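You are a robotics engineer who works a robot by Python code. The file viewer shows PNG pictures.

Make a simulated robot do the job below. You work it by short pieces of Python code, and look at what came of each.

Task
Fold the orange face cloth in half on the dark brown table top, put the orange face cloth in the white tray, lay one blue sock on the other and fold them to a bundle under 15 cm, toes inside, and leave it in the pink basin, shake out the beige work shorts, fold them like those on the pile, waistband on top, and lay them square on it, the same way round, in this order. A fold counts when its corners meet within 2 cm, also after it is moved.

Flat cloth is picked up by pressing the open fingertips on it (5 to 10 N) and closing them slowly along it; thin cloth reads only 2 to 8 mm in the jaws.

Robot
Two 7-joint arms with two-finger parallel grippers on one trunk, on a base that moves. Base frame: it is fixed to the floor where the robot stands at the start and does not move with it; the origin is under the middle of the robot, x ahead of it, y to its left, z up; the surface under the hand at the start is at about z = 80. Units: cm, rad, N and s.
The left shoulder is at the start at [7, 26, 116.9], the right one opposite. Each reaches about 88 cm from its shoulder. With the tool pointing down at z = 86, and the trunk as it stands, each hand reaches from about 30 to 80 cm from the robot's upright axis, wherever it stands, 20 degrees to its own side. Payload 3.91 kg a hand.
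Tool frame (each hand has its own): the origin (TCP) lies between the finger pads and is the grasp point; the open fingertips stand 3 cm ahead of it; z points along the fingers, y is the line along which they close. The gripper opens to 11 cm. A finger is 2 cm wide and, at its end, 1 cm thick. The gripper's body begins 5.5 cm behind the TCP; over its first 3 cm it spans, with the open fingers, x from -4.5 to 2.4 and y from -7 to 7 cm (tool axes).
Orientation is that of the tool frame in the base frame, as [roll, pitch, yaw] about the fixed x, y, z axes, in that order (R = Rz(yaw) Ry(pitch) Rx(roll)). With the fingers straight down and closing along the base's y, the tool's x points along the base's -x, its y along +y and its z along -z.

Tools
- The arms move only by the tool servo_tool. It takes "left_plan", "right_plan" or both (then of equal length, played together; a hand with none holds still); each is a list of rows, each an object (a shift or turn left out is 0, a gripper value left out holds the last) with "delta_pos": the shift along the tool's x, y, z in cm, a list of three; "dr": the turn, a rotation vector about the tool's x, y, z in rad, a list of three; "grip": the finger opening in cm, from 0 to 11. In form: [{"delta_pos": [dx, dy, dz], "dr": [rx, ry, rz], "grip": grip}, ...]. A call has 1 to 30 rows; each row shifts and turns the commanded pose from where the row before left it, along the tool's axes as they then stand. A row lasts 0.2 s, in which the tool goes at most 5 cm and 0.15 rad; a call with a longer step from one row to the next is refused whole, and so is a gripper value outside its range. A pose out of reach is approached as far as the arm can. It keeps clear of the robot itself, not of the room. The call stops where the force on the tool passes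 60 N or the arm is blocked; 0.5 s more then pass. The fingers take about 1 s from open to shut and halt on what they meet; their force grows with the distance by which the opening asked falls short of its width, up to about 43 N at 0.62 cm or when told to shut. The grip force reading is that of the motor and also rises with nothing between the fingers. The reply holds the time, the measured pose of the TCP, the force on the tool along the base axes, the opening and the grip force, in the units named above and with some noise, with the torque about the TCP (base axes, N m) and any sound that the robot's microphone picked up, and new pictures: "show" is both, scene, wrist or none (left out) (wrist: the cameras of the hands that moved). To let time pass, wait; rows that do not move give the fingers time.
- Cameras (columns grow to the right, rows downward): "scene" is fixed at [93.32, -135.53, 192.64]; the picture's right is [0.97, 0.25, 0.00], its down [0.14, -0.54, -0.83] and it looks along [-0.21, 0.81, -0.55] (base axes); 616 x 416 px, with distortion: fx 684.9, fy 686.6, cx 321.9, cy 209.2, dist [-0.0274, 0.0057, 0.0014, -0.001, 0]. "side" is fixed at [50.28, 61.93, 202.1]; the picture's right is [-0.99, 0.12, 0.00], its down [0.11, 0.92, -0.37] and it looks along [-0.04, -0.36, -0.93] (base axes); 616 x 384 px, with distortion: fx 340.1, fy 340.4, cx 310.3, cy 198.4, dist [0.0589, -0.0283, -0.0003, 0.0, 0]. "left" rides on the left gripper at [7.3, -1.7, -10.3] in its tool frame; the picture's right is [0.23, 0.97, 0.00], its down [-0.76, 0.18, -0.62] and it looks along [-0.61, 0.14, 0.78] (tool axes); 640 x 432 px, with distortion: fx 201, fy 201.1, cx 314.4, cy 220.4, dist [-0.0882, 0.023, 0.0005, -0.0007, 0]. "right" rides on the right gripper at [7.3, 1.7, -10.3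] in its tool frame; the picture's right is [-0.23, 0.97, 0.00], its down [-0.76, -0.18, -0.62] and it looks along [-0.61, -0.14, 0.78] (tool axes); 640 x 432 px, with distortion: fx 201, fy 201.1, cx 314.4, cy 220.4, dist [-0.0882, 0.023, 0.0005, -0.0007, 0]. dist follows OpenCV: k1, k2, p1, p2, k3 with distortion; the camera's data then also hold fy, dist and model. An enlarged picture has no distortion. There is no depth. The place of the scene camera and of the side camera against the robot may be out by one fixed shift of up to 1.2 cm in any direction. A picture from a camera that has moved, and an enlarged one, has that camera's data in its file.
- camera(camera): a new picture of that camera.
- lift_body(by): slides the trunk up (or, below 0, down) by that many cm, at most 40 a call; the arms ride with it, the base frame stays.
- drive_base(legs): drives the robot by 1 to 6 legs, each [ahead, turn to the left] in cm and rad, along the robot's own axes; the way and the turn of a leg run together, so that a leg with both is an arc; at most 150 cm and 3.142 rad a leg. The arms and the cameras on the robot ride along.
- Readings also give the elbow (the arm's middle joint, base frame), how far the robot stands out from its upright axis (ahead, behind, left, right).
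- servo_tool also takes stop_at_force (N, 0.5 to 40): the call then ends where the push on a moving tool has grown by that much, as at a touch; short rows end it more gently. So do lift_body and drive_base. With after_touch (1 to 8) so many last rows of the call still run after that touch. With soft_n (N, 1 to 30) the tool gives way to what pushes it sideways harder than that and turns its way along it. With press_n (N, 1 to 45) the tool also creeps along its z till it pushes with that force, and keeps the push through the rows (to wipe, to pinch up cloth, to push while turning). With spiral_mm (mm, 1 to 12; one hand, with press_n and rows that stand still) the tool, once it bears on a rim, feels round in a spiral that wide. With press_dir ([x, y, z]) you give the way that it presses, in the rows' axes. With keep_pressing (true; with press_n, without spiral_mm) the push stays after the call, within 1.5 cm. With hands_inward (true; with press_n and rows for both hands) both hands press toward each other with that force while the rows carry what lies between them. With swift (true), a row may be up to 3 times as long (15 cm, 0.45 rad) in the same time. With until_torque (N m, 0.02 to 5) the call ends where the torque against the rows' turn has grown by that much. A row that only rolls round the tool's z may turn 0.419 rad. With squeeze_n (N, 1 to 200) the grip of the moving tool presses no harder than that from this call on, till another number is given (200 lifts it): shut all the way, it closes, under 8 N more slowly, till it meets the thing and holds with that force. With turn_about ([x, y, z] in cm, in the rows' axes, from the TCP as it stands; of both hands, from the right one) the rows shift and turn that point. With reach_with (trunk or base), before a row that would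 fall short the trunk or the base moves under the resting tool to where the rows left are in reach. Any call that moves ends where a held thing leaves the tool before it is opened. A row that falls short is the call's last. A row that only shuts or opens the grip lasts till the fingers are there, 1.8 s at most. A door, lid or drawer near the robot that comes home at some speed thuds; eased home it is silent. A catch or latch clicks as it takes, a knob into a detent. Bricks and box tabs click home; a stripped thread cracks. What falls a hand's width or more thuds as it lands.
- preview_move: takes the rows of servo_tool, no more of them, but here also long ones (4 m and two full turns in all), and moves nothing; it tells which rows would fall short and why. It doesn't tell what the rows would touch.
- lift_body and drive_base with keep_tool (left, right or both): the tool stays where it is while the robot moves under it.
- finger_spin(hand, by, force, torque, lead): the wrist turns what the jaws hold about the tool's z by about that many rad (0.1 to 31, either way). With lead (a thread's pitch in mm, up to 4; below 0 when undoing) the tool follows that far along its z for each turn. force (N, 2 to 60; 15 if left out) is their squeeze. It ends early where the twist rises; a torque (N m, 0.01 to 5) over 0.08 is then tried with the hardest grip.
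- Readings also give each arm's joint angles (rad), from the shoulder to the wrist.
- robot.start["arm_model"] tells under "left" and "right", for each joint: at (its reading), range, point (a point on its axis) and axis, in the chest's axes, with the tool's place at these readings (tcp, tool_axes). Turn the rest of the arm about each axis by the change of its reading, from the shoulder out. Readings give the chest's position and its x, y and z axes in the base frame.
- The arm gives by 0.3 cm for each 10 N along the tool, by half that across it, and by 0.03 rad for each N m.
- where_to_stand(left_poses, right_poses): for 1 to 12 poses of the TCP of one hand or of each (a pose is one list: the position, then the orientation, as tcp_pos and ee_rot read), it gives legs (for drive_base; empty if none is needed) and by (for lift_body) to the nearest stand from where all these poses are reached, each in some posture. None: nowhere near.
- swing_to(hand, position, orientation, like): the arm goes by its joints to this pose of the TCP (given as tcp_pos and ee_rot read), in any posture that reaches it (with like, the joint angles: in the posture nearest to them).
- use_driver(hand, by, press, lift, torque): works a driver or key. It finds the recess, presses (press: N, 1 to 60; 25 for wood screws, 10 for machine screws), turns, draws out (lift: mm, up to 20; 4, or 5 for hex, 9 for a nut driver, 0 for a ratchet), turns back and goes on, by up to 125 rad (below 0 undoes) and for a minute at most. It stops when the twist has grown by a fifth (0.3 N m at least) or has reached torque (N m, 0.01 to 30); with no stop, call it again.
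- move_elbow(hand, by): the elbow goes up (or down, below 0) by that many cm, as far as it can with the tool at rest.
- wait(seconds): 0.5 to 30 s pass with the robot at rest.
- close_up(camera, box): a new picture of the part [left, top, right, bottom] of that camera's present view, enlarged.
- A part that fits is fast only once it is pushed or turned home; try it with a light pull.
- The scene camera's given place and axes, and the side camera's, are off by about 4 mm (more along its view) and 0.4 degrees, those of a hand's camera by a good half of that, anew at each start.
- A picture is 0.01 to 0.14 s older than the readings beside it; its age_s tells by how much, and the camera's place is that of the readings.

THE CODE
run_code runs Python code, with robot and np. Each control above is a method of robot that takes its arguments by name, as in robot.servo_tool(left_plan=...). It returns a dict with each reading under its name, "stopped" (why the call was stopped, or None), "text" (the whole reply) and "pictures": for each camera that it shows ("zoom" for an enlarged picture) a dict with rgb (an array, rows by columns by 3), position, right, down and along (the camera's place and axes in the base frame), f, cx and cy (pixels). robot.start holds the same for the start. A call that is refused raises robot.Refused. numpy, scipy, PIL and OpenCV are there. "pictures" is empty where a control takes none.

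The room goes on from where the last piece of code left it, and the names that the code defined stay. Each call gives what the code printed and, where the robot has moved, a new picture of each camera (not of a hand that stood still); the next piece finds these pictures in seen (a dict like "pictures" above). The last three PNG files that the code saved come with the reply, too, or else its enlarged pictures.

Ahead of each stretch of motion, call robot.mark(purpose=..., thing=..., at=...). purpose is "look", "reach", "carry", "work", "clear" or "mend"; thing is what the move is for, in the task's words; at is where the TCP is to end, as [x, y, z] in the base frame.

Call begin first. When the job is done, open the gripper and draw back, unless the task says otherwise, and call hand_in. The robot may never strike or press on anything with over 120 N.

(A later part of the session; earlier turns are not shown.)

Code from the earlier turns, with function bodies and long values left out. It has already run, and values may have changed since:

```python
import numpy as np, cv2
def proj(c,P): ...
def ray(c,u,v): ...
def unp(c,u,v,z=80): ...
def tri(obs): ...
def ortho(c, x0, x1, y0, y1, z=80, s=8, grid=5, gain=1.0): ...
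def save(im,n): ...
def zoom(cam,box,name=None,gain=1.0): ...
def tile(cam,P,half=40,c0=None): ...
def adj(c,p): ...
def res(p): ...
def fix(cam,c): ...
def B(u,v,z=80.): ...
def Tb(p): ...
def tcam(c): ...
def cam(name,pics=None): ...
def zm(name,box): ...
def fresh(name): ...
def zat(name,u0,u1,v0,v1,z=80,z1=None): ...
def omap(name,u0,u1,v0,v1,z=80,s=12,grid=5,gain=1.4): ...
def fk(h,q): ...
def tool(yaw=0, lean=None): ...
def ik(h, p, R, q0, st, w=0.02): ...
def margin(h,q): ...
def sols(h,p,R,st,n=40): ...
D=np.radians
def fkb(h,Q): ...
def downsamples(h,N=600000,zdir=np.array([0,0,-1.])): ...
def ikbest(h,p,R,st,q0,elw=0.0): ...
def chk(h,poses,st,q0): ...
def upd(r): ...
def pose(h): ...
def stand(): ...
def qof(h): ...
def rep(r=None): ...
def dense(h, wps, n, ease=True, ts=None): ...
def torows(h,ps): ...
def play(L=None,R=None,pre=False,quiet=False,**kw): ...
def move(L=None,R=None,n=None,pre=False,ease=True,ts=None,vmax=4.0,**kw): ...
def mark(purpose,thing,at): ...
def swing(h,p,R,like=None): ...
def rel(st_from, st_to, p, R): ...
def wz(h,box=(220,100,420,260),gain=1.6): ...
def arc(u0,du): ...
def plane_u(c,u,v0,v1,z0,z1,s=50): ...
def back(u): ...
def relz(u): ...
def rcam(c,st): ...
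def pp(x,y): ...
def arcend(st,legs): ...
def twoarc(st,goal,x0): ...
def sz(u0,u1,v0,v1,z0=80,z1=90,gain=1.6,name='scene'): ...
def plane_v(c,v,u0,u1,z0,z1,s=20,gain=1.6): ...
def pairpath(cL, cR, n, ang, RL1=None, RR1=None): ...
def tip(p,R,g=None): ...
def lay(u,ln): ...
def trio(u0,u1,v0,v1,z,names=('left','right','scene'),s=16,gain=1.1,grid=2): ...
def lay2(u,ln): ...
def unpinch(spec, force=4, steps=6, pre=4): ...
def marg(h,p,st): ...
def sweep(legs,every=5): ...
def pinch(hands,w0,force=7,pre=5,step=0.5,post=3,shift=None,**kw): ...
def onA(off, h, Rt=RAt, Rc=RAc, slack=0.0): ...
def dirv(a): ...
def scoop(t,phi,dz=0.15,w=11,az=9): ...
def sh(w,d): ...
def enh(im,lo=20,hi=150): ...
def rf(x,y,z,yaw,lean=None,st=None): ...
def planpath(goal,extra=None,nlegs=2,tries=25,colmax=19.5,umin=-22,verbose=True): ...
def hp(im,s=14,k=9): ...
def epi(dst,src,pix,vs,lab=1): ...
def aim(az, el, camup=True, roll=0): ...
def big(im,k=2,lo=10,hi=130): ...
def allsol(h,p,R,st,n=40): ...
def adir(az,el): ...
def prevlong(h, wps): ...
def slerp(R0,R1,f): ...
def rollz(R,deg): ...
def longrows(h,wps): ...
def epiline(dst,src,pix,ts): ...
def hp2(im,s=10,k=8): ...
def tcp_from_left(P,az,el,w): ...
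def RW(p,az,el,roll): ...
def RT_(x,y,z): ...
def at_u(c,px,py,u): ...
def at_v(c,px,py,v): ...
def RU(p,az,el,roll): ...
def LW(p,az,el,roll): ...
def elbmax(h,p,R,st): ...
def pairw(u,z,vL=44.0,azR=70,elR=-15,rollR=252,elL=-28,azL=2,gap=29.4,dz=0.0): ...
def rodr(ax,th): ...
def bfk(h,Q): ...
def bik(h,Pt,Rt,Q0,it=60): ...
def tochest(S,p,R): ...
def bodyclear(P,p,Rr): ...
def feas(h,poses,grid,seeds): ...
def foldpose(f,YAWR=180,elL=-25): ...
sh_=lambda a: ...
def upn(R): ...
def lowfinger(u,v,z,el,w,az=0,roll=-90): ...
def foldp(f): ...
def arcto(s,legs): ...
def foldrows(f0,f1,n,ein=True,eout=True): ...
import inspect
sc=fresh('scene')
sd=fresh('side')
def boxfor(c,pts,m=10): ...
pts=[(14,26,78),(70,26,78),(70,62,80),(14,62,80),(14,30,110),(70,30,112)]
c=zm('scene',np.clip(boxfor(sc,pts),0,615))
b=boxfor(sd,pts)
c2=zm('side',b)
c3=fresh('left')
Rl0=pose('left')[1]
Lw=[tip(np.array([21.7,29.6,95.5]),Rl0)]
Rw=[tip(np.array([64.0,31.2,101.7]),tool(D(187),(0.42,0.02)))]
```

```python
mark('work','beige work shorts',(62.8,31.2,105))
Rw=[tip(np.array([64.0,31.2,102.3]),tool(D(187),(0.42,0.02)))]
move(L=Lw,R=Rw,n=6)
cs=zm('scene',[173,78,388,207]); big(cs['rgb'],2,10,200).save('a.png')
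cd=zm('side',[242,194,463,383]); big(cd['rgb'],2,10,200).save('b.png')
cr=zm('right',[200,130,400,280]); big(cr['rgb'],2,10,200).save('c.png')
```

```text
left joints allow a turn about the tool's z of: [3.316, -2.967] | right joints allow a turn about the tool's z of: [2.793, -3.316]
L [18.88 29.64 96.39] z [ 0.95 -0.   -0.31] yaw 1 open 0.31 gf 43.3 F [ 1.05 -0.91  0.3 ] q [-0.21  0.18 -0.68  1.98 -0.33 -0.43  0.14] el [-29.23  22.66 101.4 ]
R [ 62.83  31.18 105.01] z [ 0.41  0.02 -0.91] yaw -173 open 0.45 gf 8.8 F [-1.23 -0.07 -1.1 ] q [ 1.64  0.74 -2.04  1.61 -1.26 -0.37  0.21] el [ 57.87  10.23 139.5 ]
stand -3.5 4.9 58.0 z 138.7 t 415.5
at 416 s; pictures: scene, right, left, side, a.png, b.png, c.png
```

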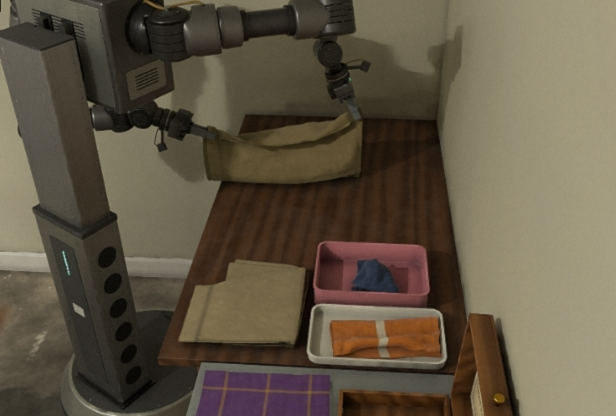

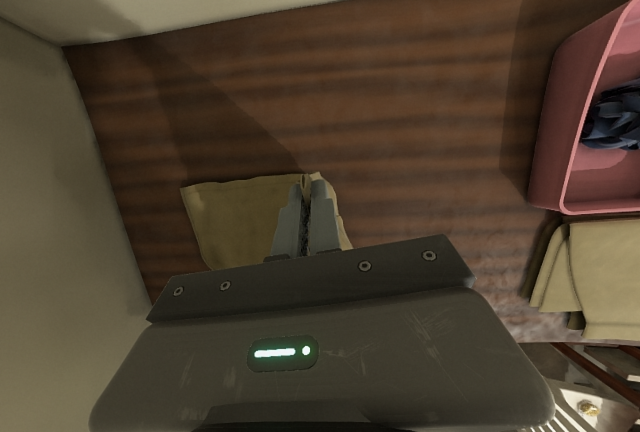

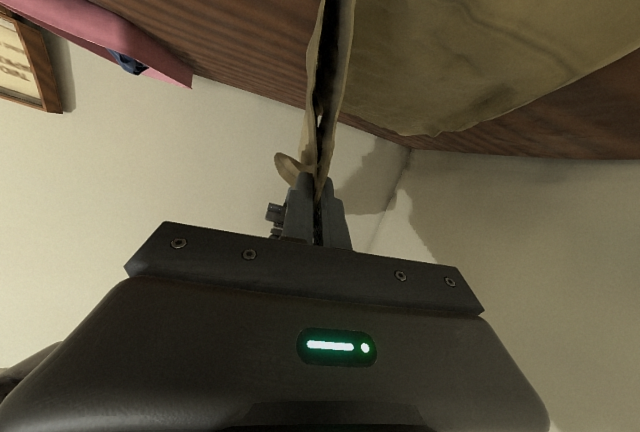

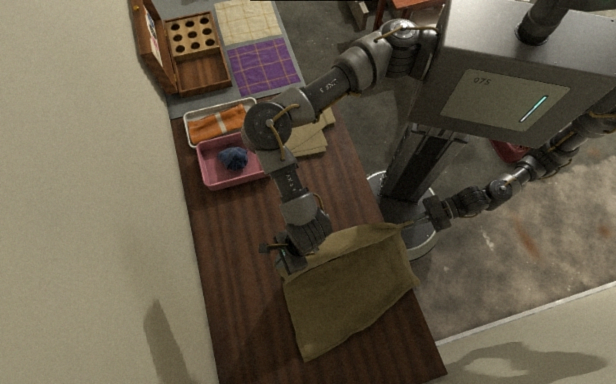

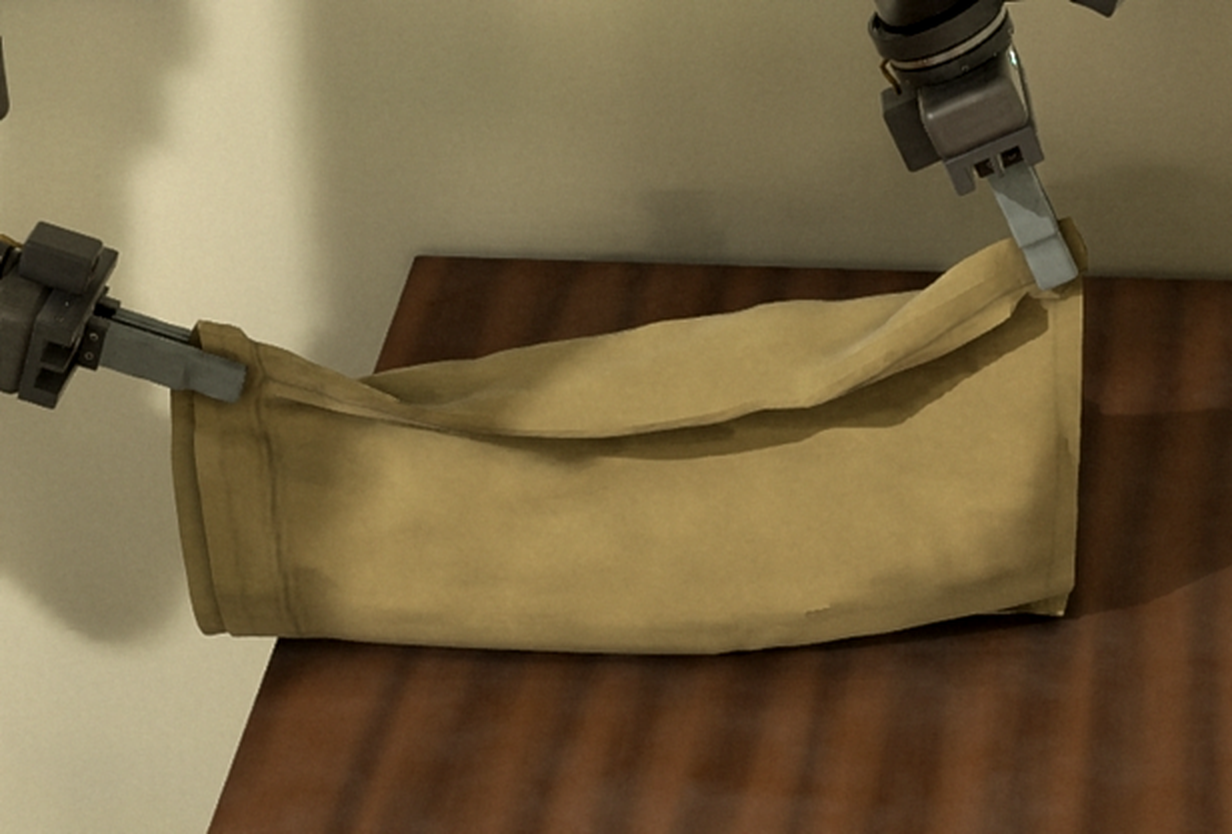

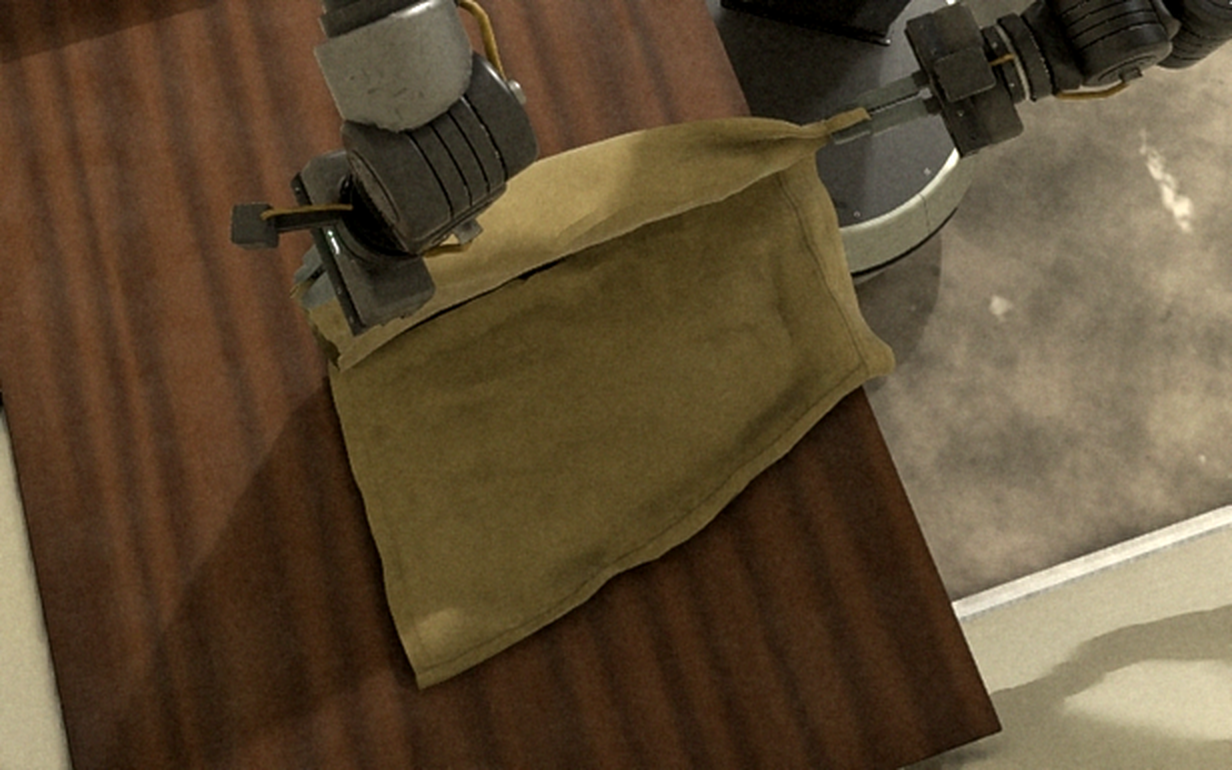

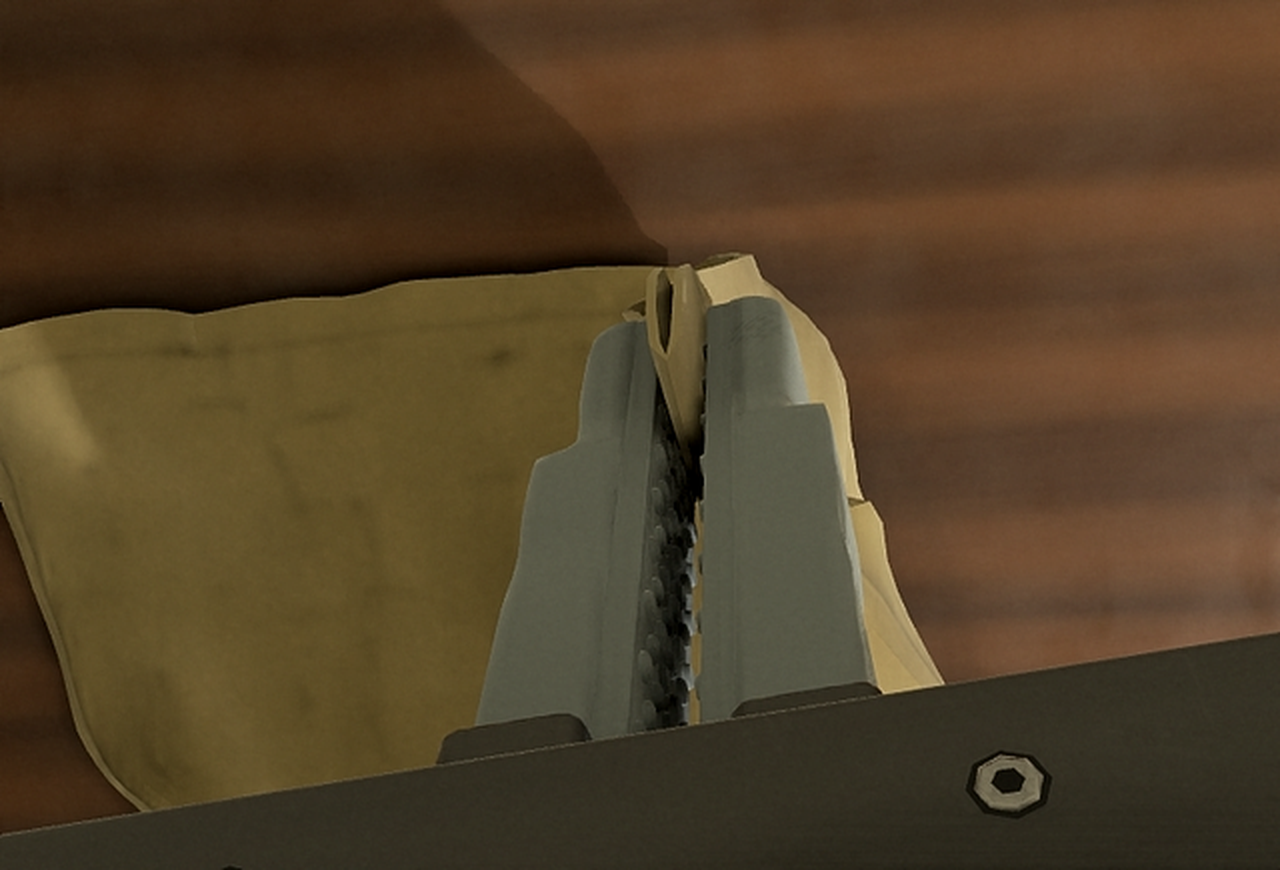

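```python
print(tri([(cs,1072/2,593/2),(cd,340/2,368/2)]))
print('lower inner', unp(cs,1062/2,615/2,80.2))
print('crease bulge',[unp(cs,x/2,y/2,80.5) for x,y in [(300,638),(500,648),(720,654),(850,635)]])
print('waist corner',unp(cd,890/2,370/2,79.5),unp(cd,880/2,376/2,80))
print('outer hem',unp(cd,420/2,688/2,80.3))
# flap
print(tri([(cs,815/2,403/2),(cd,500/2,185/2)]))
```

```text
(array([64.94, 33.84, 81.45]), [np.float64(0.6853413013294878), np.float64(0.685341301329451)])
lower inner [65.12 33.59 80.2 ]
crease bulge [array([24.15, 27.92, 80.5 ]), array([35.07, 27.65, 80.5 ]), array([46.94, 27.85, 80.5 ]), array([53.76, 30.26, 80.5 ])]
waist corner [19.58 47.56 79.5 ] [20.76 47.78 80.  ]
outer hem [64.93 59.14 80.3 ]
(array([50.32, 26.56, 96.85]), [np.float64(1.9666890387455864), np.float64(1.9666890387456022)])
at 416 s; pictures: none, as the robot has not moved
```

```python
def foldp2(g):
    th=np.pi/2*g; e=2/1.35
    cx=abs(np.sin(th))**e; sy=abs(np.cos(th))**e
    f=0.53+0.47*g
    el=np.interp(f,[0,0.3,0.7,1],[-6,-18,-18,-14])
    Rl=rollz(aim(0,el,True),-90-180*np.interp(g,[0,0.47,1],[0.526,0.76,1]))
    tl=np.array([np.interp(g,[0,1],[21.7,21.8]),29.6+15.4*cx,82.9+12.6*sy])
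    du=np.interp(g,[0,0.4,1],[0.42,0.45,0.25]); dv=np.interp(g,[0,0.4,0.7,1],[0.02,-0.02,-0.2,-0.4])
    Rr=tool(D(187+6*g),(du,dv))
    tr=np.array([np.interp(g,[0,1],[64.0,63.3]),31.2+25.6*cx,82.8+np.interp(g,[0,0.12,1],[19.5,19.0,20.5])*sy])
    return tip(tl,Rl),tip(tr,Rr)
def rows2(g0,g1,n):
    x=np.arange(1,n+1)/n
    s=0.5*(x-np.sin(2*np.pi*x)/(2*np.pi))+0.5*x
    ff=np.linspace(g0,g1,200); P=np.array([foldp2(f)[1][0] for f in ff]); d=np.r_[0,np.cumsum(np.linalg.norm(np.diff(P,axis=0),axis=1)+0.02)]
    fr=np.interp(s,d/d[-1],ff)
    return [foldp2(f)[0] for f in fr],[foldp2(f)[1] for f in fr]
for g in np.linspace(0,1,11):
    l,r=foldp2(g); tl=l[0]+3*l[1][:,2]; tr=r[0]+3*r[1][:,2]
    print(round(g,1),tl,tr,'dist %.1f'%np.linalg.norm(tl-tr),'rad %.1f'%np.linalg.norm((tr-[64,33.7,81])[1:]))
Lb,Rb=rows2(0,0.5,10)
_=play(Lb,Rb,pre=True)
```

```text
0.0 [21.7 29.6 95.5] [ 64.   31.2 102.3] dist 42.9 rad 21.4
0.1 [21.71 30.59 95.27] [ 63.93  32.84 101.54] dist 42.7 rad 20.6
0.2 [21.72 32.3  94.6 ] [ 63.86  35.69 100.57] dist 42.7 rad 19.7
0.3 [21.73 34.38 93.52] [63.79 39.15 99.07] dist 42.7 rad 18.9
0.4 [21.74 36.61 92.1 ] [63.72 42.85 97.03] dist 42.7 rad 18.5
0.5 [21.75 38.82 90.44] [63.65 46.52 94.56] dist 42.8 rad 18.7
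0.6 [21.76 40.85 88.63] [63.58 49.9  91.82] dist 42.9 rad 19.5
0.7 [21.77 42.58 86.81] [63.51 52.78 89.  ] dist 43.0 rad 20.7
0.8 [21.78 43.9  85.11] [63.44 54.97 86.34] dist 43.1 rad 21.9
0.9 [21.79 44.72 83.71] [63.37 56.33 84.1 ] dist 43.2 rad 22.8
1.0 [21.8 45.  82.9] [63.3 56.8 82.8] dist 43.1 rad 23.2
every row is in reach
{'left_plan': (np.float64(1.64), np.float64(0.106), 10), 'right_plan': (np.float64(2.65), np.float64(0.029), 10)}
at 416 s; pictures: scene, side
```

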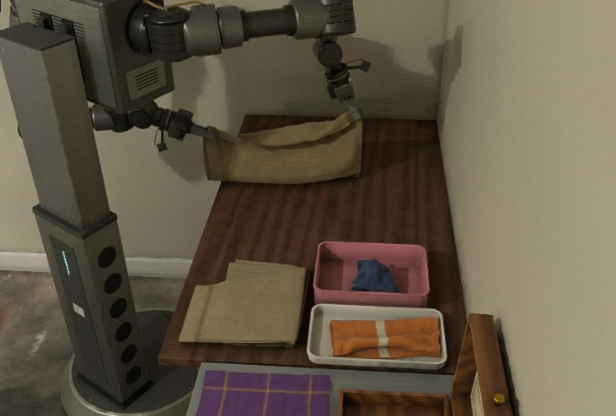

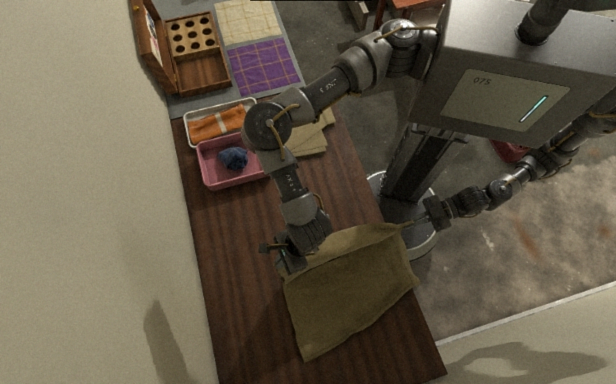

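```python
def foldp2(g):
    th=np.pi/2*g; e=2/1.45
    cx=abs(np.sin(th))**e; sy=abs(np.cos(th))**e
    f=0.53+0.47*g
    el=np.interp(f,[0,0.3,0.7,1],[-6,-18,-18,-14])
    Rl=rollz(aim(0,el,True),-90-180*np.interp(g,[0,0.47,1],[0.526,0.77,1]))
    tl=np.array([np.interp(g,[0,1],[21.7,21.8]),29.6+15.4*cx,82.9+12.6*sy])
    du=np.interp(g,[0,0.4,1],[0.42,0.45,0.25]); dv=np.interp(g,[0,0.4,0.7,1],[0.02,-0.02,-0.2,-0.4])
    Rr=tool(D(187+6*g),(du,dv))
    tr=np.array([np.interp(g,[0,1],[64.0,63.3]),31.2+25.6*cx,82.8+np.interp(g,[0,0.12,1],[19.5,18.9,20.5])*sy])
    return tip(tl,Rl),tip(tr,Rr)
Lb,Rb=rows2(0,0.48,10)
r=play(Lb,Rb,pre=True)
if 'every row' in r['text']:
    mark('work','beige work shorts',Rb[-1][0])
    play(Lb,Rb)
    cs=zm('scene',[173,78,388,207]); big(cs['rgb'],2,10,200).save('a.png')
    cd=zm('side',[242,194,463,383]); big(cd['rgb'],2,10,200).save('b.png')
```

```text
every row is in reach
{'left_plan': (np.float64(1.58), np.float64(0.108), 10), 'right_plan': (np.float64(2.55), np.float64(0.022), 10)}
left joints allow a turn about the tool's z of: [4.363, -2.269] | right joints allow a turn about the tool's z of: [6.283, -2.967]
L [18.89 38.73 91.94] z [ 0.96  0.   -0.3 ] yaw 19 open 0.31 gf 42.5 F [ 0.46 -0.8   0.3 ] q [-0.09  0.18 -0.48  1.74 -0.55 -0.24  0.97] el [-26.97  27.12 101.1 ]
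R [62.42 46.57 98.13] z [ 0.41 -0.06 -0.91] yaw -172 open 0.47 gf 8.5 F [-1.47 -0.23 -1.4 ] q [ 1.4   0.11 -2.14  0.46 -1.16  0.   -0.24] el [ 43.06  27.85 130.4 ]
stand -3.5 4.9 58.0 z 138.7 t 418.5
at 419 s; pictures: scene, right, left, side, a.png, b.png
```

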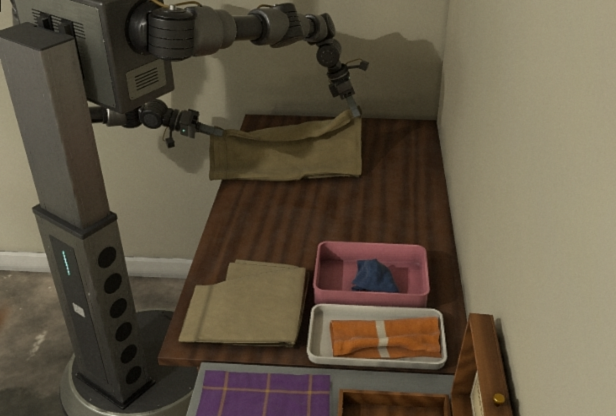

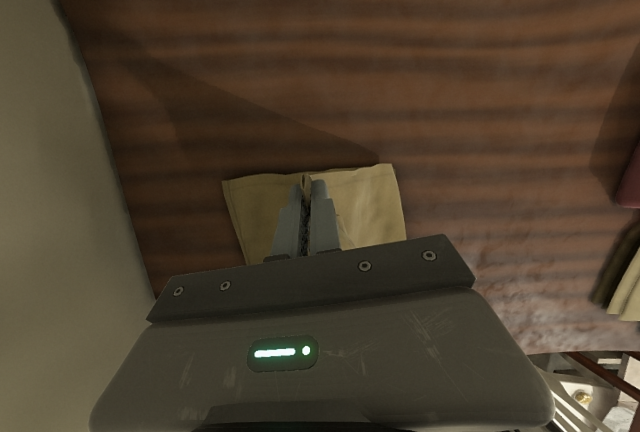

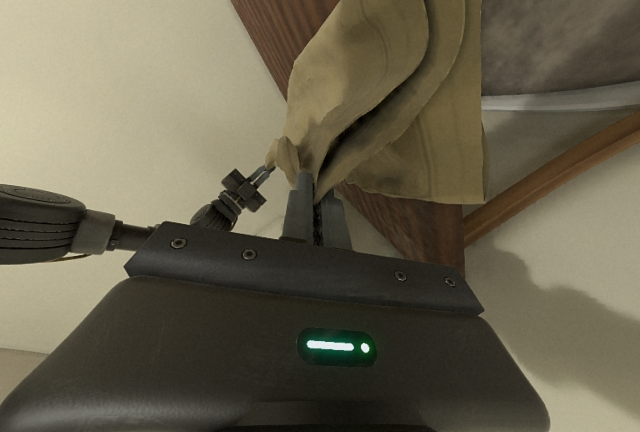

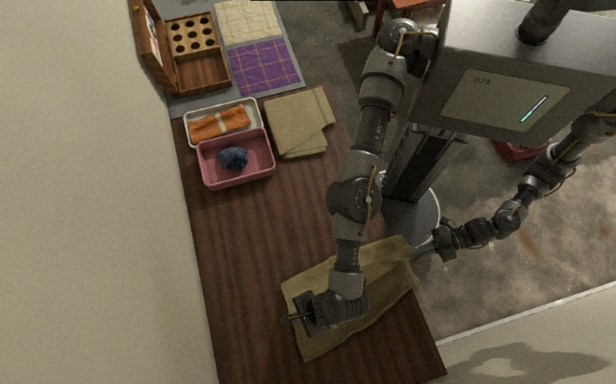

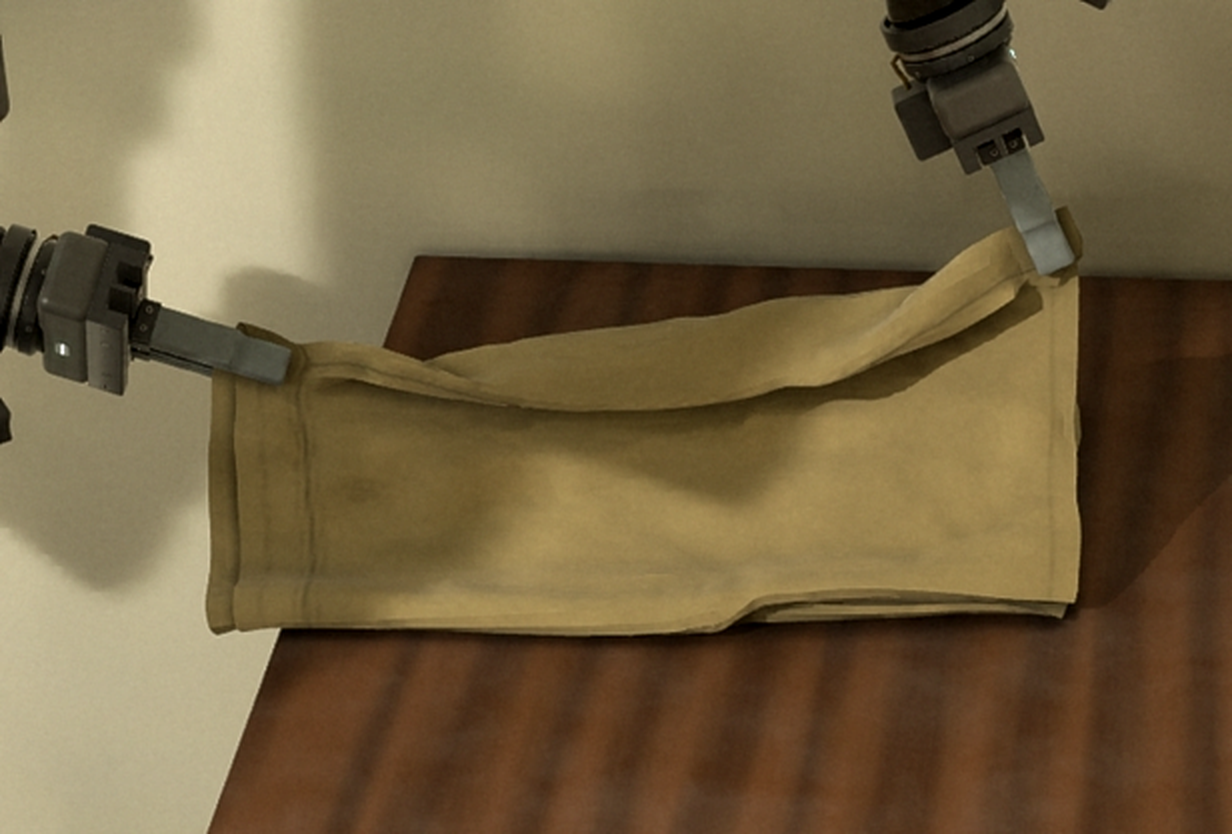

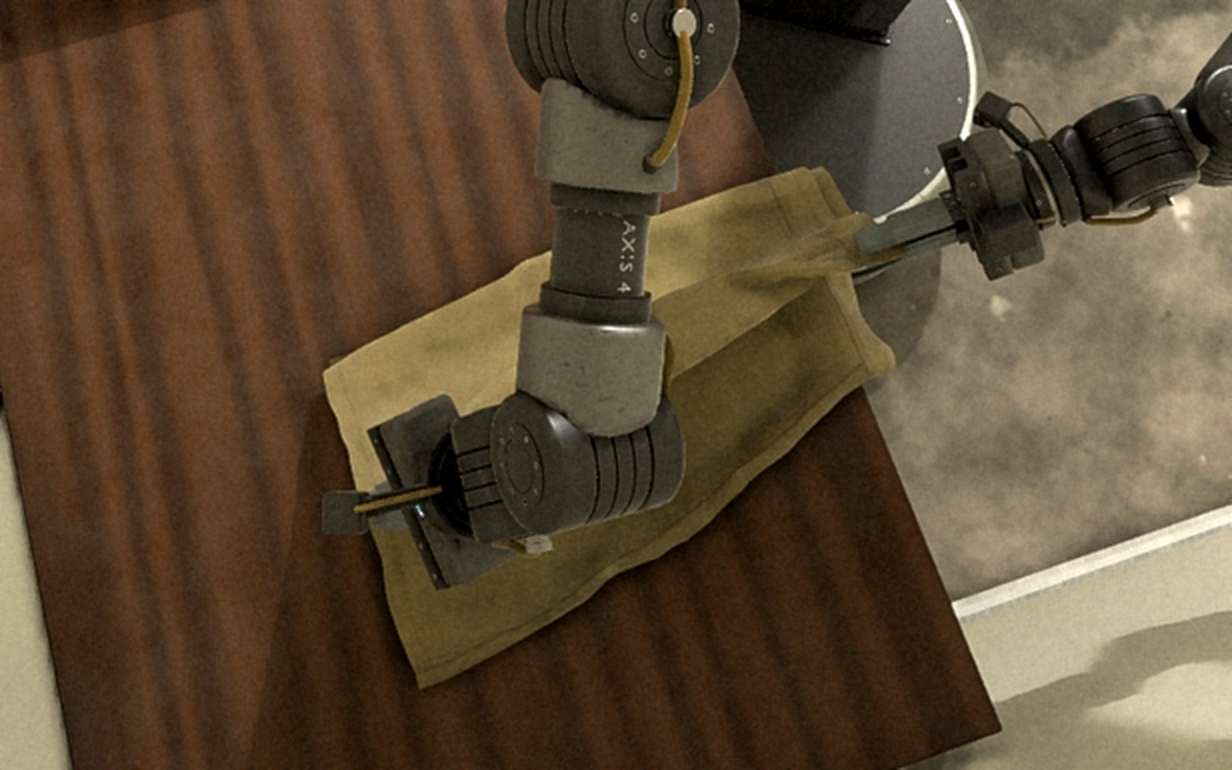

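```python
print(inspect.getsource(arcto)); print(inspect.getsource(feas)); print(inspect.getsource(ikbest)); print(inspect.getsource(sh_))
st=stand()
for legs in ([[20,D(16)]],):
    s2=arcto(st,legs); print(s2,np.degrees(s2[2]))
    for g in (0.48,0.7,0.85,1.0):
        l,r=foldp2(g)
        print(g,'L',ikbest('left',l[0],l[1],s2,np.array(qof('left'))),'R',ikbest('right',r[0],r[1],s2,np.array(qof('right'))))
```

```text
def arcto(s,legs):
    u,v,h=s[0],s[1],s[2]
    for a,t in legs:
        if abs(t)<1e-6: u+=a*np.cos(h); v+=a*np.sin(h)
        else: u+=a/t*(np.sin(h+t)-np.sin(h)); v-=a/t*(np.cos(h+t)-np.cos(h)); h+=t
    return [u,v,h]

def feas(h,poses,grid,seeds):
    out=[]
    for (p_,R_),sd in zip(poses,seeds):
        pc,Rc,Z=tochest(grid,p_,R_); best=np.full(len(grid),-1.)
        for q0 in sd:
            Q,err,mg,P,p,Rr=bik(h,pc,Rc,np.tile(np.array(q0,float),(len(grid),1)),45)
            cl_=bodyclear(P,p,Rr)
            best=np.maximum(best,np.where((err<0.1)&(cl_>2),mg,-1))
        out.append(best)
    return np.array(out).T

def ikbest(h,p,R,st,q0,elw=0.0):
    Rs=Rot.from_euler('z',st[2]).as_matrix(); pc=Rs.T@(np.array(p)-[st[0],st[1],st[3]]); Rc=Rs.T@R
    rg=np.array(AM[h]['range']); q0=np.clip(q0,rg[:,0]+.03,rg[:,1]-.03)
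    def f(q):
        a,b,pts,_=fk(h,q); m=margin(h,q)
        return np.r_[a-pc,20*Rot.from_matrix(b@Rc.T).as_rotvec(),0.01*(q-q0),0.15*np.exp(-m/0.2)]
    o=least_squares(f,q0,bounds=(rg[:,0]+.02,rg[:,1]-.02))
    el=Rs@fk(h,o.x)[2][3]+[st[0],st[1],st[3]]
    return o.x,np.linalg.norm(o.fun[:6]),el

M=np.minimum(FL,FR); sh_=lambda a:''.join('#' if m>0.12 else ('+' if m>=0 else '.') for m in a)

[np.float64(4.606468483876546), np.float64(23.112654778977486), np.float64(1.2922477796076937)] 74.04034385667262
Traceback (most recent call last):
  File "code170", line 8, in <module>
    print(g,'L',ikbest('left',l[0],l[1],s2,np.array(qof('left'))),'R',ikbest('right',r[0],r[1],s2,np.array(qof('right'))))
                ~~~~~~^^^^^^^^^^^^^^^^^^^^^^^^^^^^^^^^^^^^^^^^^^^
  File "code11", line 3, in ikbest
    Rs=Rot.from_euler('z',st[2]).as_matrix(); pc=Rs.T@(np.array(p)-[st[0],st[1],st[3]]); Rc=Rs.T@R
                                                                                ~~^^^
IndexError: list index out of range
at 419 s; pictures: none, as the robot has not moved
```

```python
s2=arcto(st,[[20,D(16)]])+[st[3]]
for g in (0.48,0.7,0.85,1.0):
    l,r=foldp2(g)
    print(g,'L',ikbest('left',l[0],l[1],s2,np.array(qof('left'))),'\n   R',ikbest('right',r[0],r[1],s2,np.array(qof('right'))))
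```

```text
0.48 L (array([-0.28,  0.29, -0.92,  1.9 , -0.32, -0.26,  0.78]), np.float64(1.3093577047437382e-05), array([-28.73,  31.19, 102.57])) 
   R (array([ 1.6 ,  0.95, -2.31,  2.01, -1.26, -0.53,  0.65]), np.float64(0.0009286183215150054), array([ 66.41,  37.67, 137.27]))
0.7 L (array([-0.2 ,  0.27, -0.86,  1.72, -0.39, -0.1 ,  1.11]), np.float64(3.406997946549985e-06), array([-27.46,  33.96, 101.9 ])) 
   R (array([ 1.44,  0.73, -2.23,  1.54, -1.18, -0.27,  0.4 ]), np.float64(0.00034607597963870105), array([ 62.18,  44.39, 132.97]))
0.85 L (array([-0.16,  0.25, -0.84,  1.59, -0.42,  0.01,  1.3 ]), np.float64(4.604717615695098e-06), array([-26.4 ,  35.25, 101.58])) 
   R (array([ 1.33,  0.57, -2.22,  1.18, -1.17, -0.07,  0.22]), np.float64(0.0003013894608843114), array([ 58.02,  48.12, 128.96]))
1.0 L (array([-0.14,  0.23, -0.83,  1.5 , -0.44,  0.09,  1.47]), np.float64(6.601868464799779e-06), array([-25.55,  35.77, 101.38])) 
   R (array([ 1.22,  0.41, -2.24,  0.79, -1.21,  0.14,  0.01]), np.float64(0.0005075575434944634), array([ 53.09,  50.67, 124.73]))
at 419 s; pictures: none, as the robot has not moved
```

```python
mark('work','beige work shorts',pose('right')[0])
r=upd(robot.drive_base(legs=[[20,D(16)]],keep_tool='both')); rep(r)
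Lb,Rb=rows2(0.48,0.85,8)
_=play(Lb,Rb,pre=True)
cs=zm('scene',[173,78,388,207]); big(cs['rgb'],2,10,200).save('a.png')
cd=zm('side',[242,194,463,383]); big(cd['rgb'],2,10,200).save('b.png')
```

```text
L [19.13 39.03 91.9 ] z [ 0.96  0.   -0.29] yaw 19 open 0.31 gf 43.3 F [ 0.64 -0.93  0.3 ] q [-0.4   0.18 -0.71  1.88 -0.52 -0.28  0.68] el [-26.32  26.8  103.1 ]
R [62.75 46.68 98.14] z [ 0.41 -0.06 -0.91] yaw -172 open 0.45 gf 8.8 F [-1.19 -0.39 -1.3 ] q [ 1.47  1.02 -2.1   2.   -1.38 -0.57  0.62] el [ 67.21  35.66 134.9 ]
stand 4.2 23.4 73.9 z 138.7 t 423.8
every row is in reach
{'left_plan': (np.float64(1.61), np.float64(0.091), 8), 'right_plan': (np.float64(2.63), np.float64(0.048), 8)}
at 424 s; pictures: scene, right, side, a.png, b.png
```

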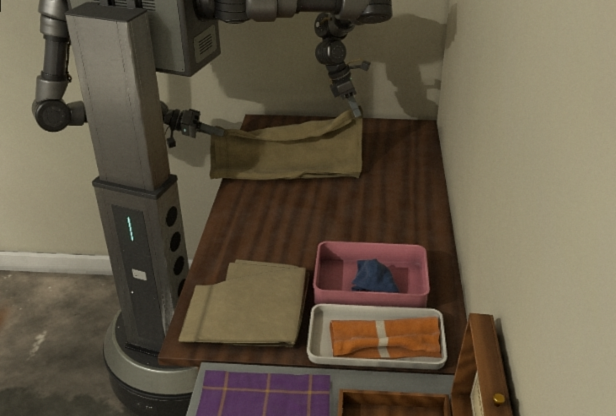

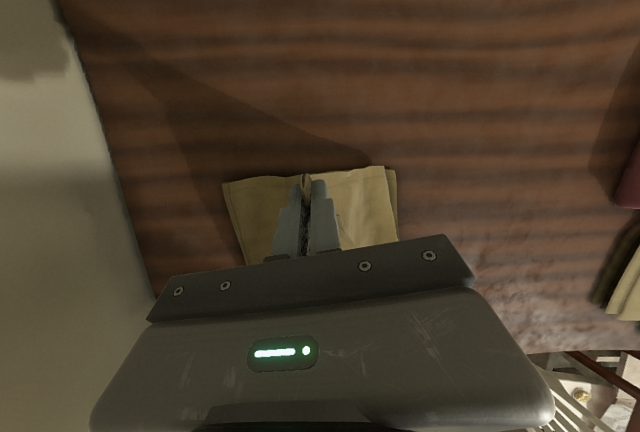

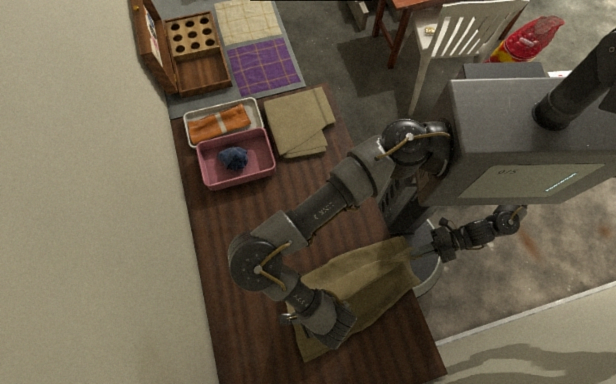

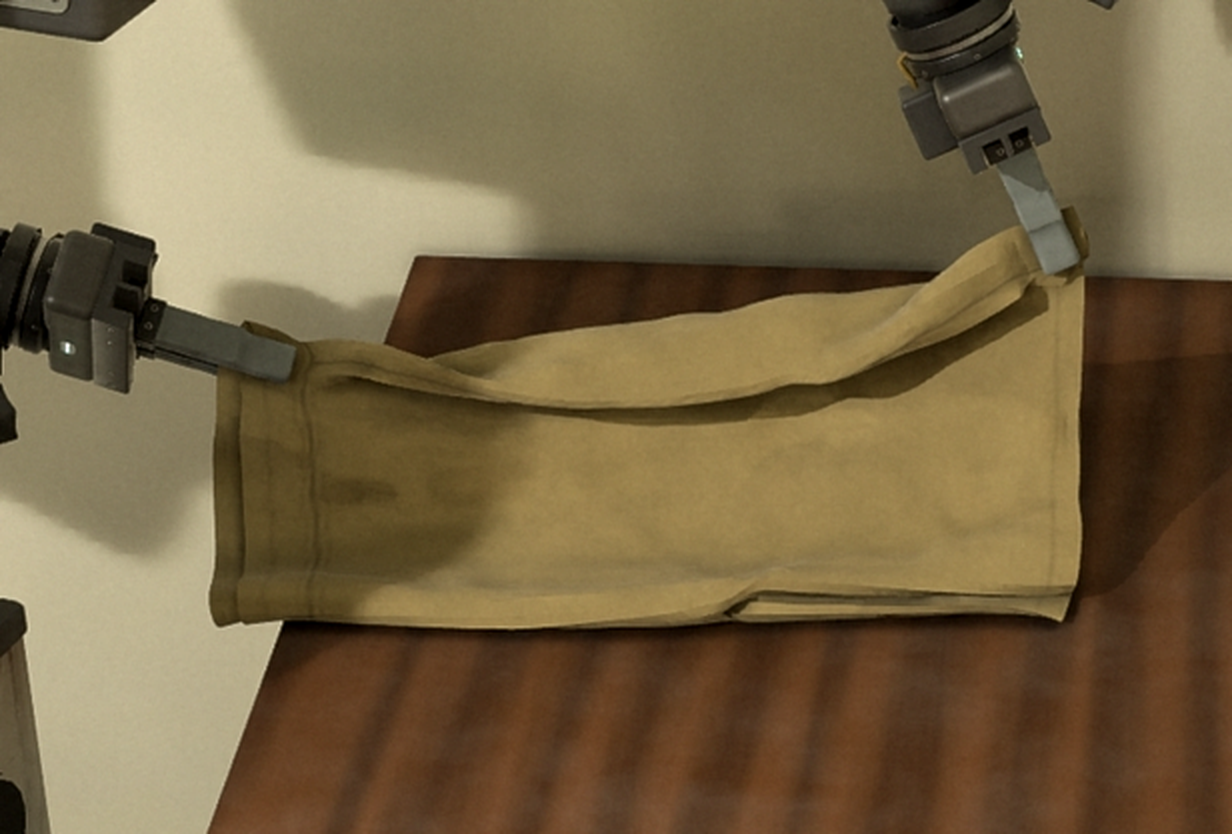

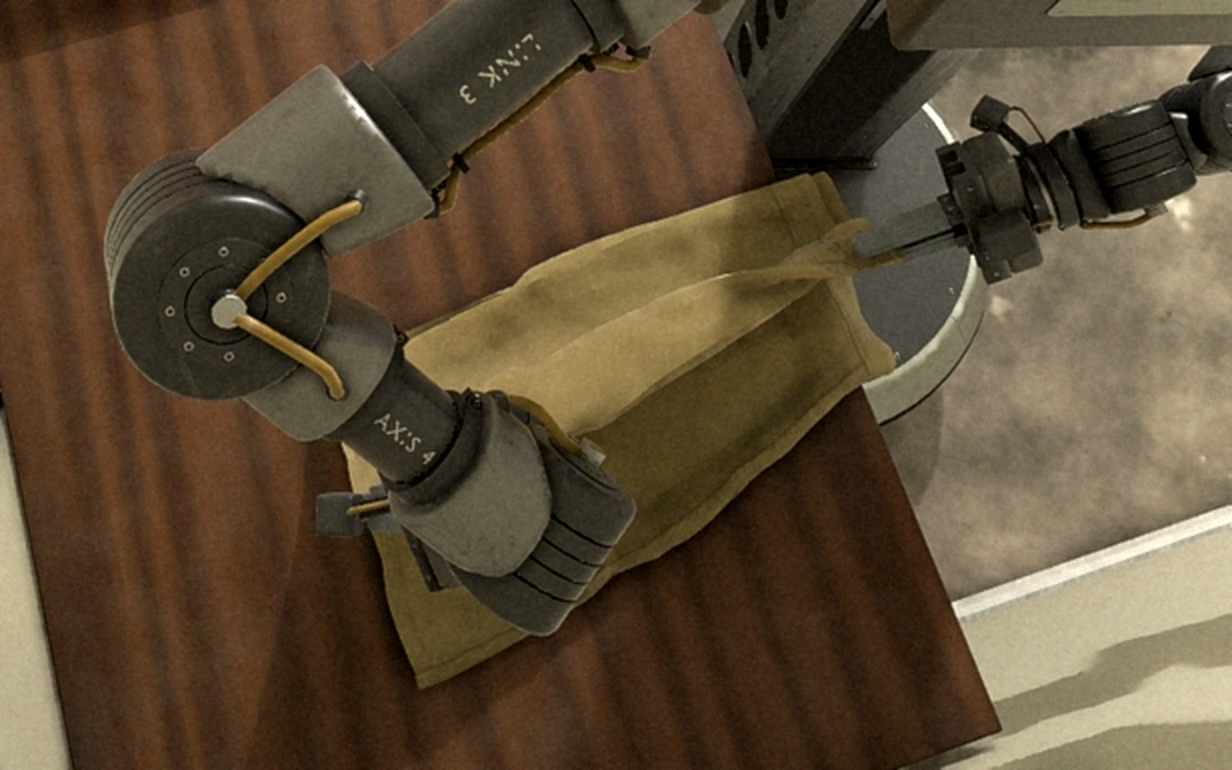

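```python
mark('work','beige work shorts',Rb[-1][0])
play(Lb,Rb)
cs=zm('scene',[173,78,388,207]); big(cs['rgb'],2,10,200).save('a.png')
cd=zm('side',[242,194,463,383]); big(cd['rgb'],2,10,200).save('b.png')
```

```text
left joints allow a turn about the tool's z of: [5.061, -2.094] | right joints allow a turn about the tool's z of: [2.967, -3.316]
L [18.91 44.48 85.4 ] z [ 0.97  0.   -0.26] yaw 51 open 0.31 gf 42.8 F [ 0.09 -1.14  0.5 ] q [-0.27  0.13 -0.58  1.57 -0.65 -0.05  1.14] el [-23.61  30.97 101.7 ]
R [62.47 56.7  88.27] z [ 0.29 -0.29 -0.91] yaw -170 open 0.47 gf 8.6 F [-0.92 -0.54 -1.1 ] q [ 1.3   0.6  -2.13  1.19 -1.22 -0.13  0.19] el [ 58.66  47.62 128.4 ]
stand 4.2 23.4 73.9 z 138.7 t 426.3
at 427 s; pictures: scene, right, left, side, a.png, b.png
```

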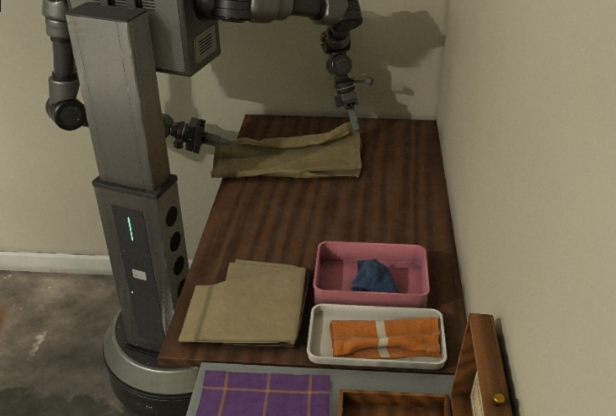

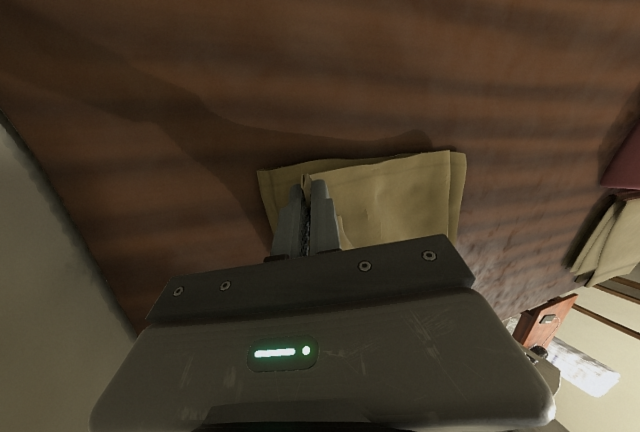

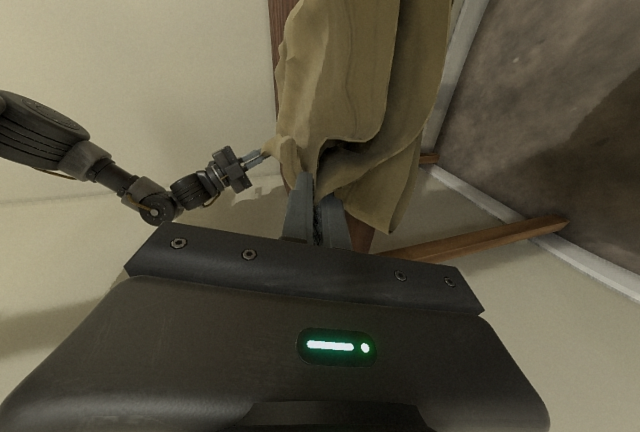

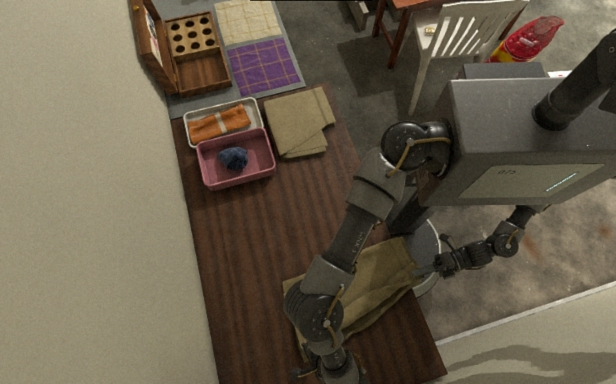

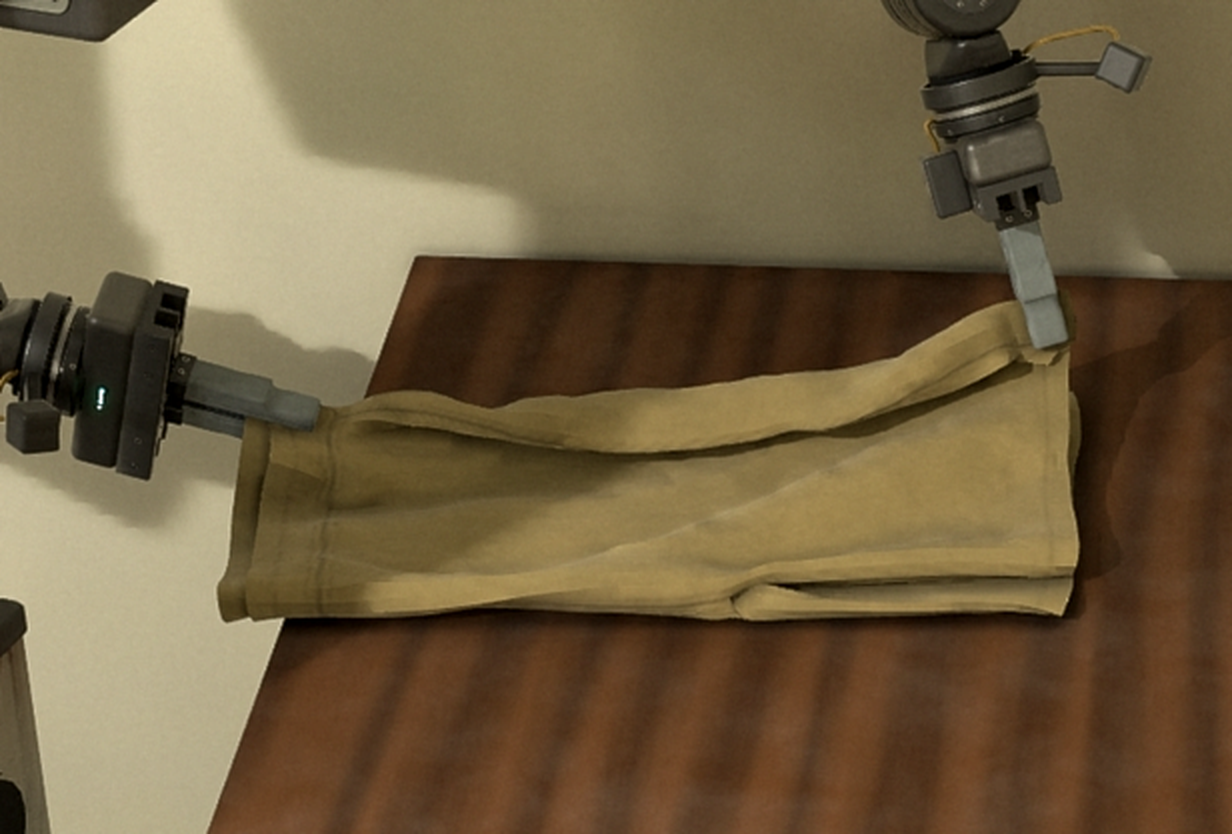

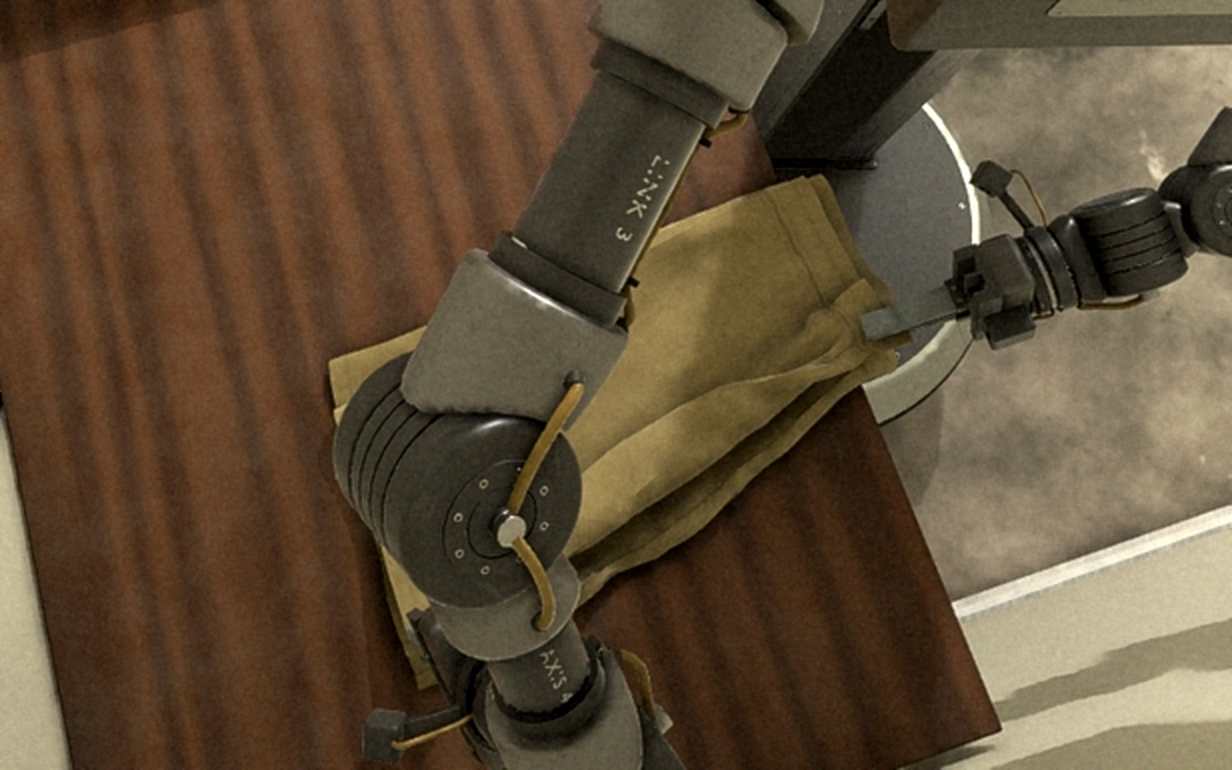

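```python
cr=zm('right',[240,110,480,272]); big(cr['rgb'],2,10,200).save('a.png')
cs=zm('scene',[310,110,380,185]); big(cs['rgb'],2,10,200).save('b.png')
cl=zm('left',[240,0,480,260]); big(cl['rgb'],2,10,200).save('c.png')
r0=fresh('right')
print('upper inner',unp(r0,449,150,81.3),'lower inner',unp(r0,466,153,80.2),'lower outer',unp(r0,257,171,80.3))
```

```text
upper inner [65.05 37.98 81.3 ] lower inner [64.47 33.55 80.2 ] lower outer [64.33 59.84 80.3 ]
at 427 s; pictures: a.png, b.png, c.png
```

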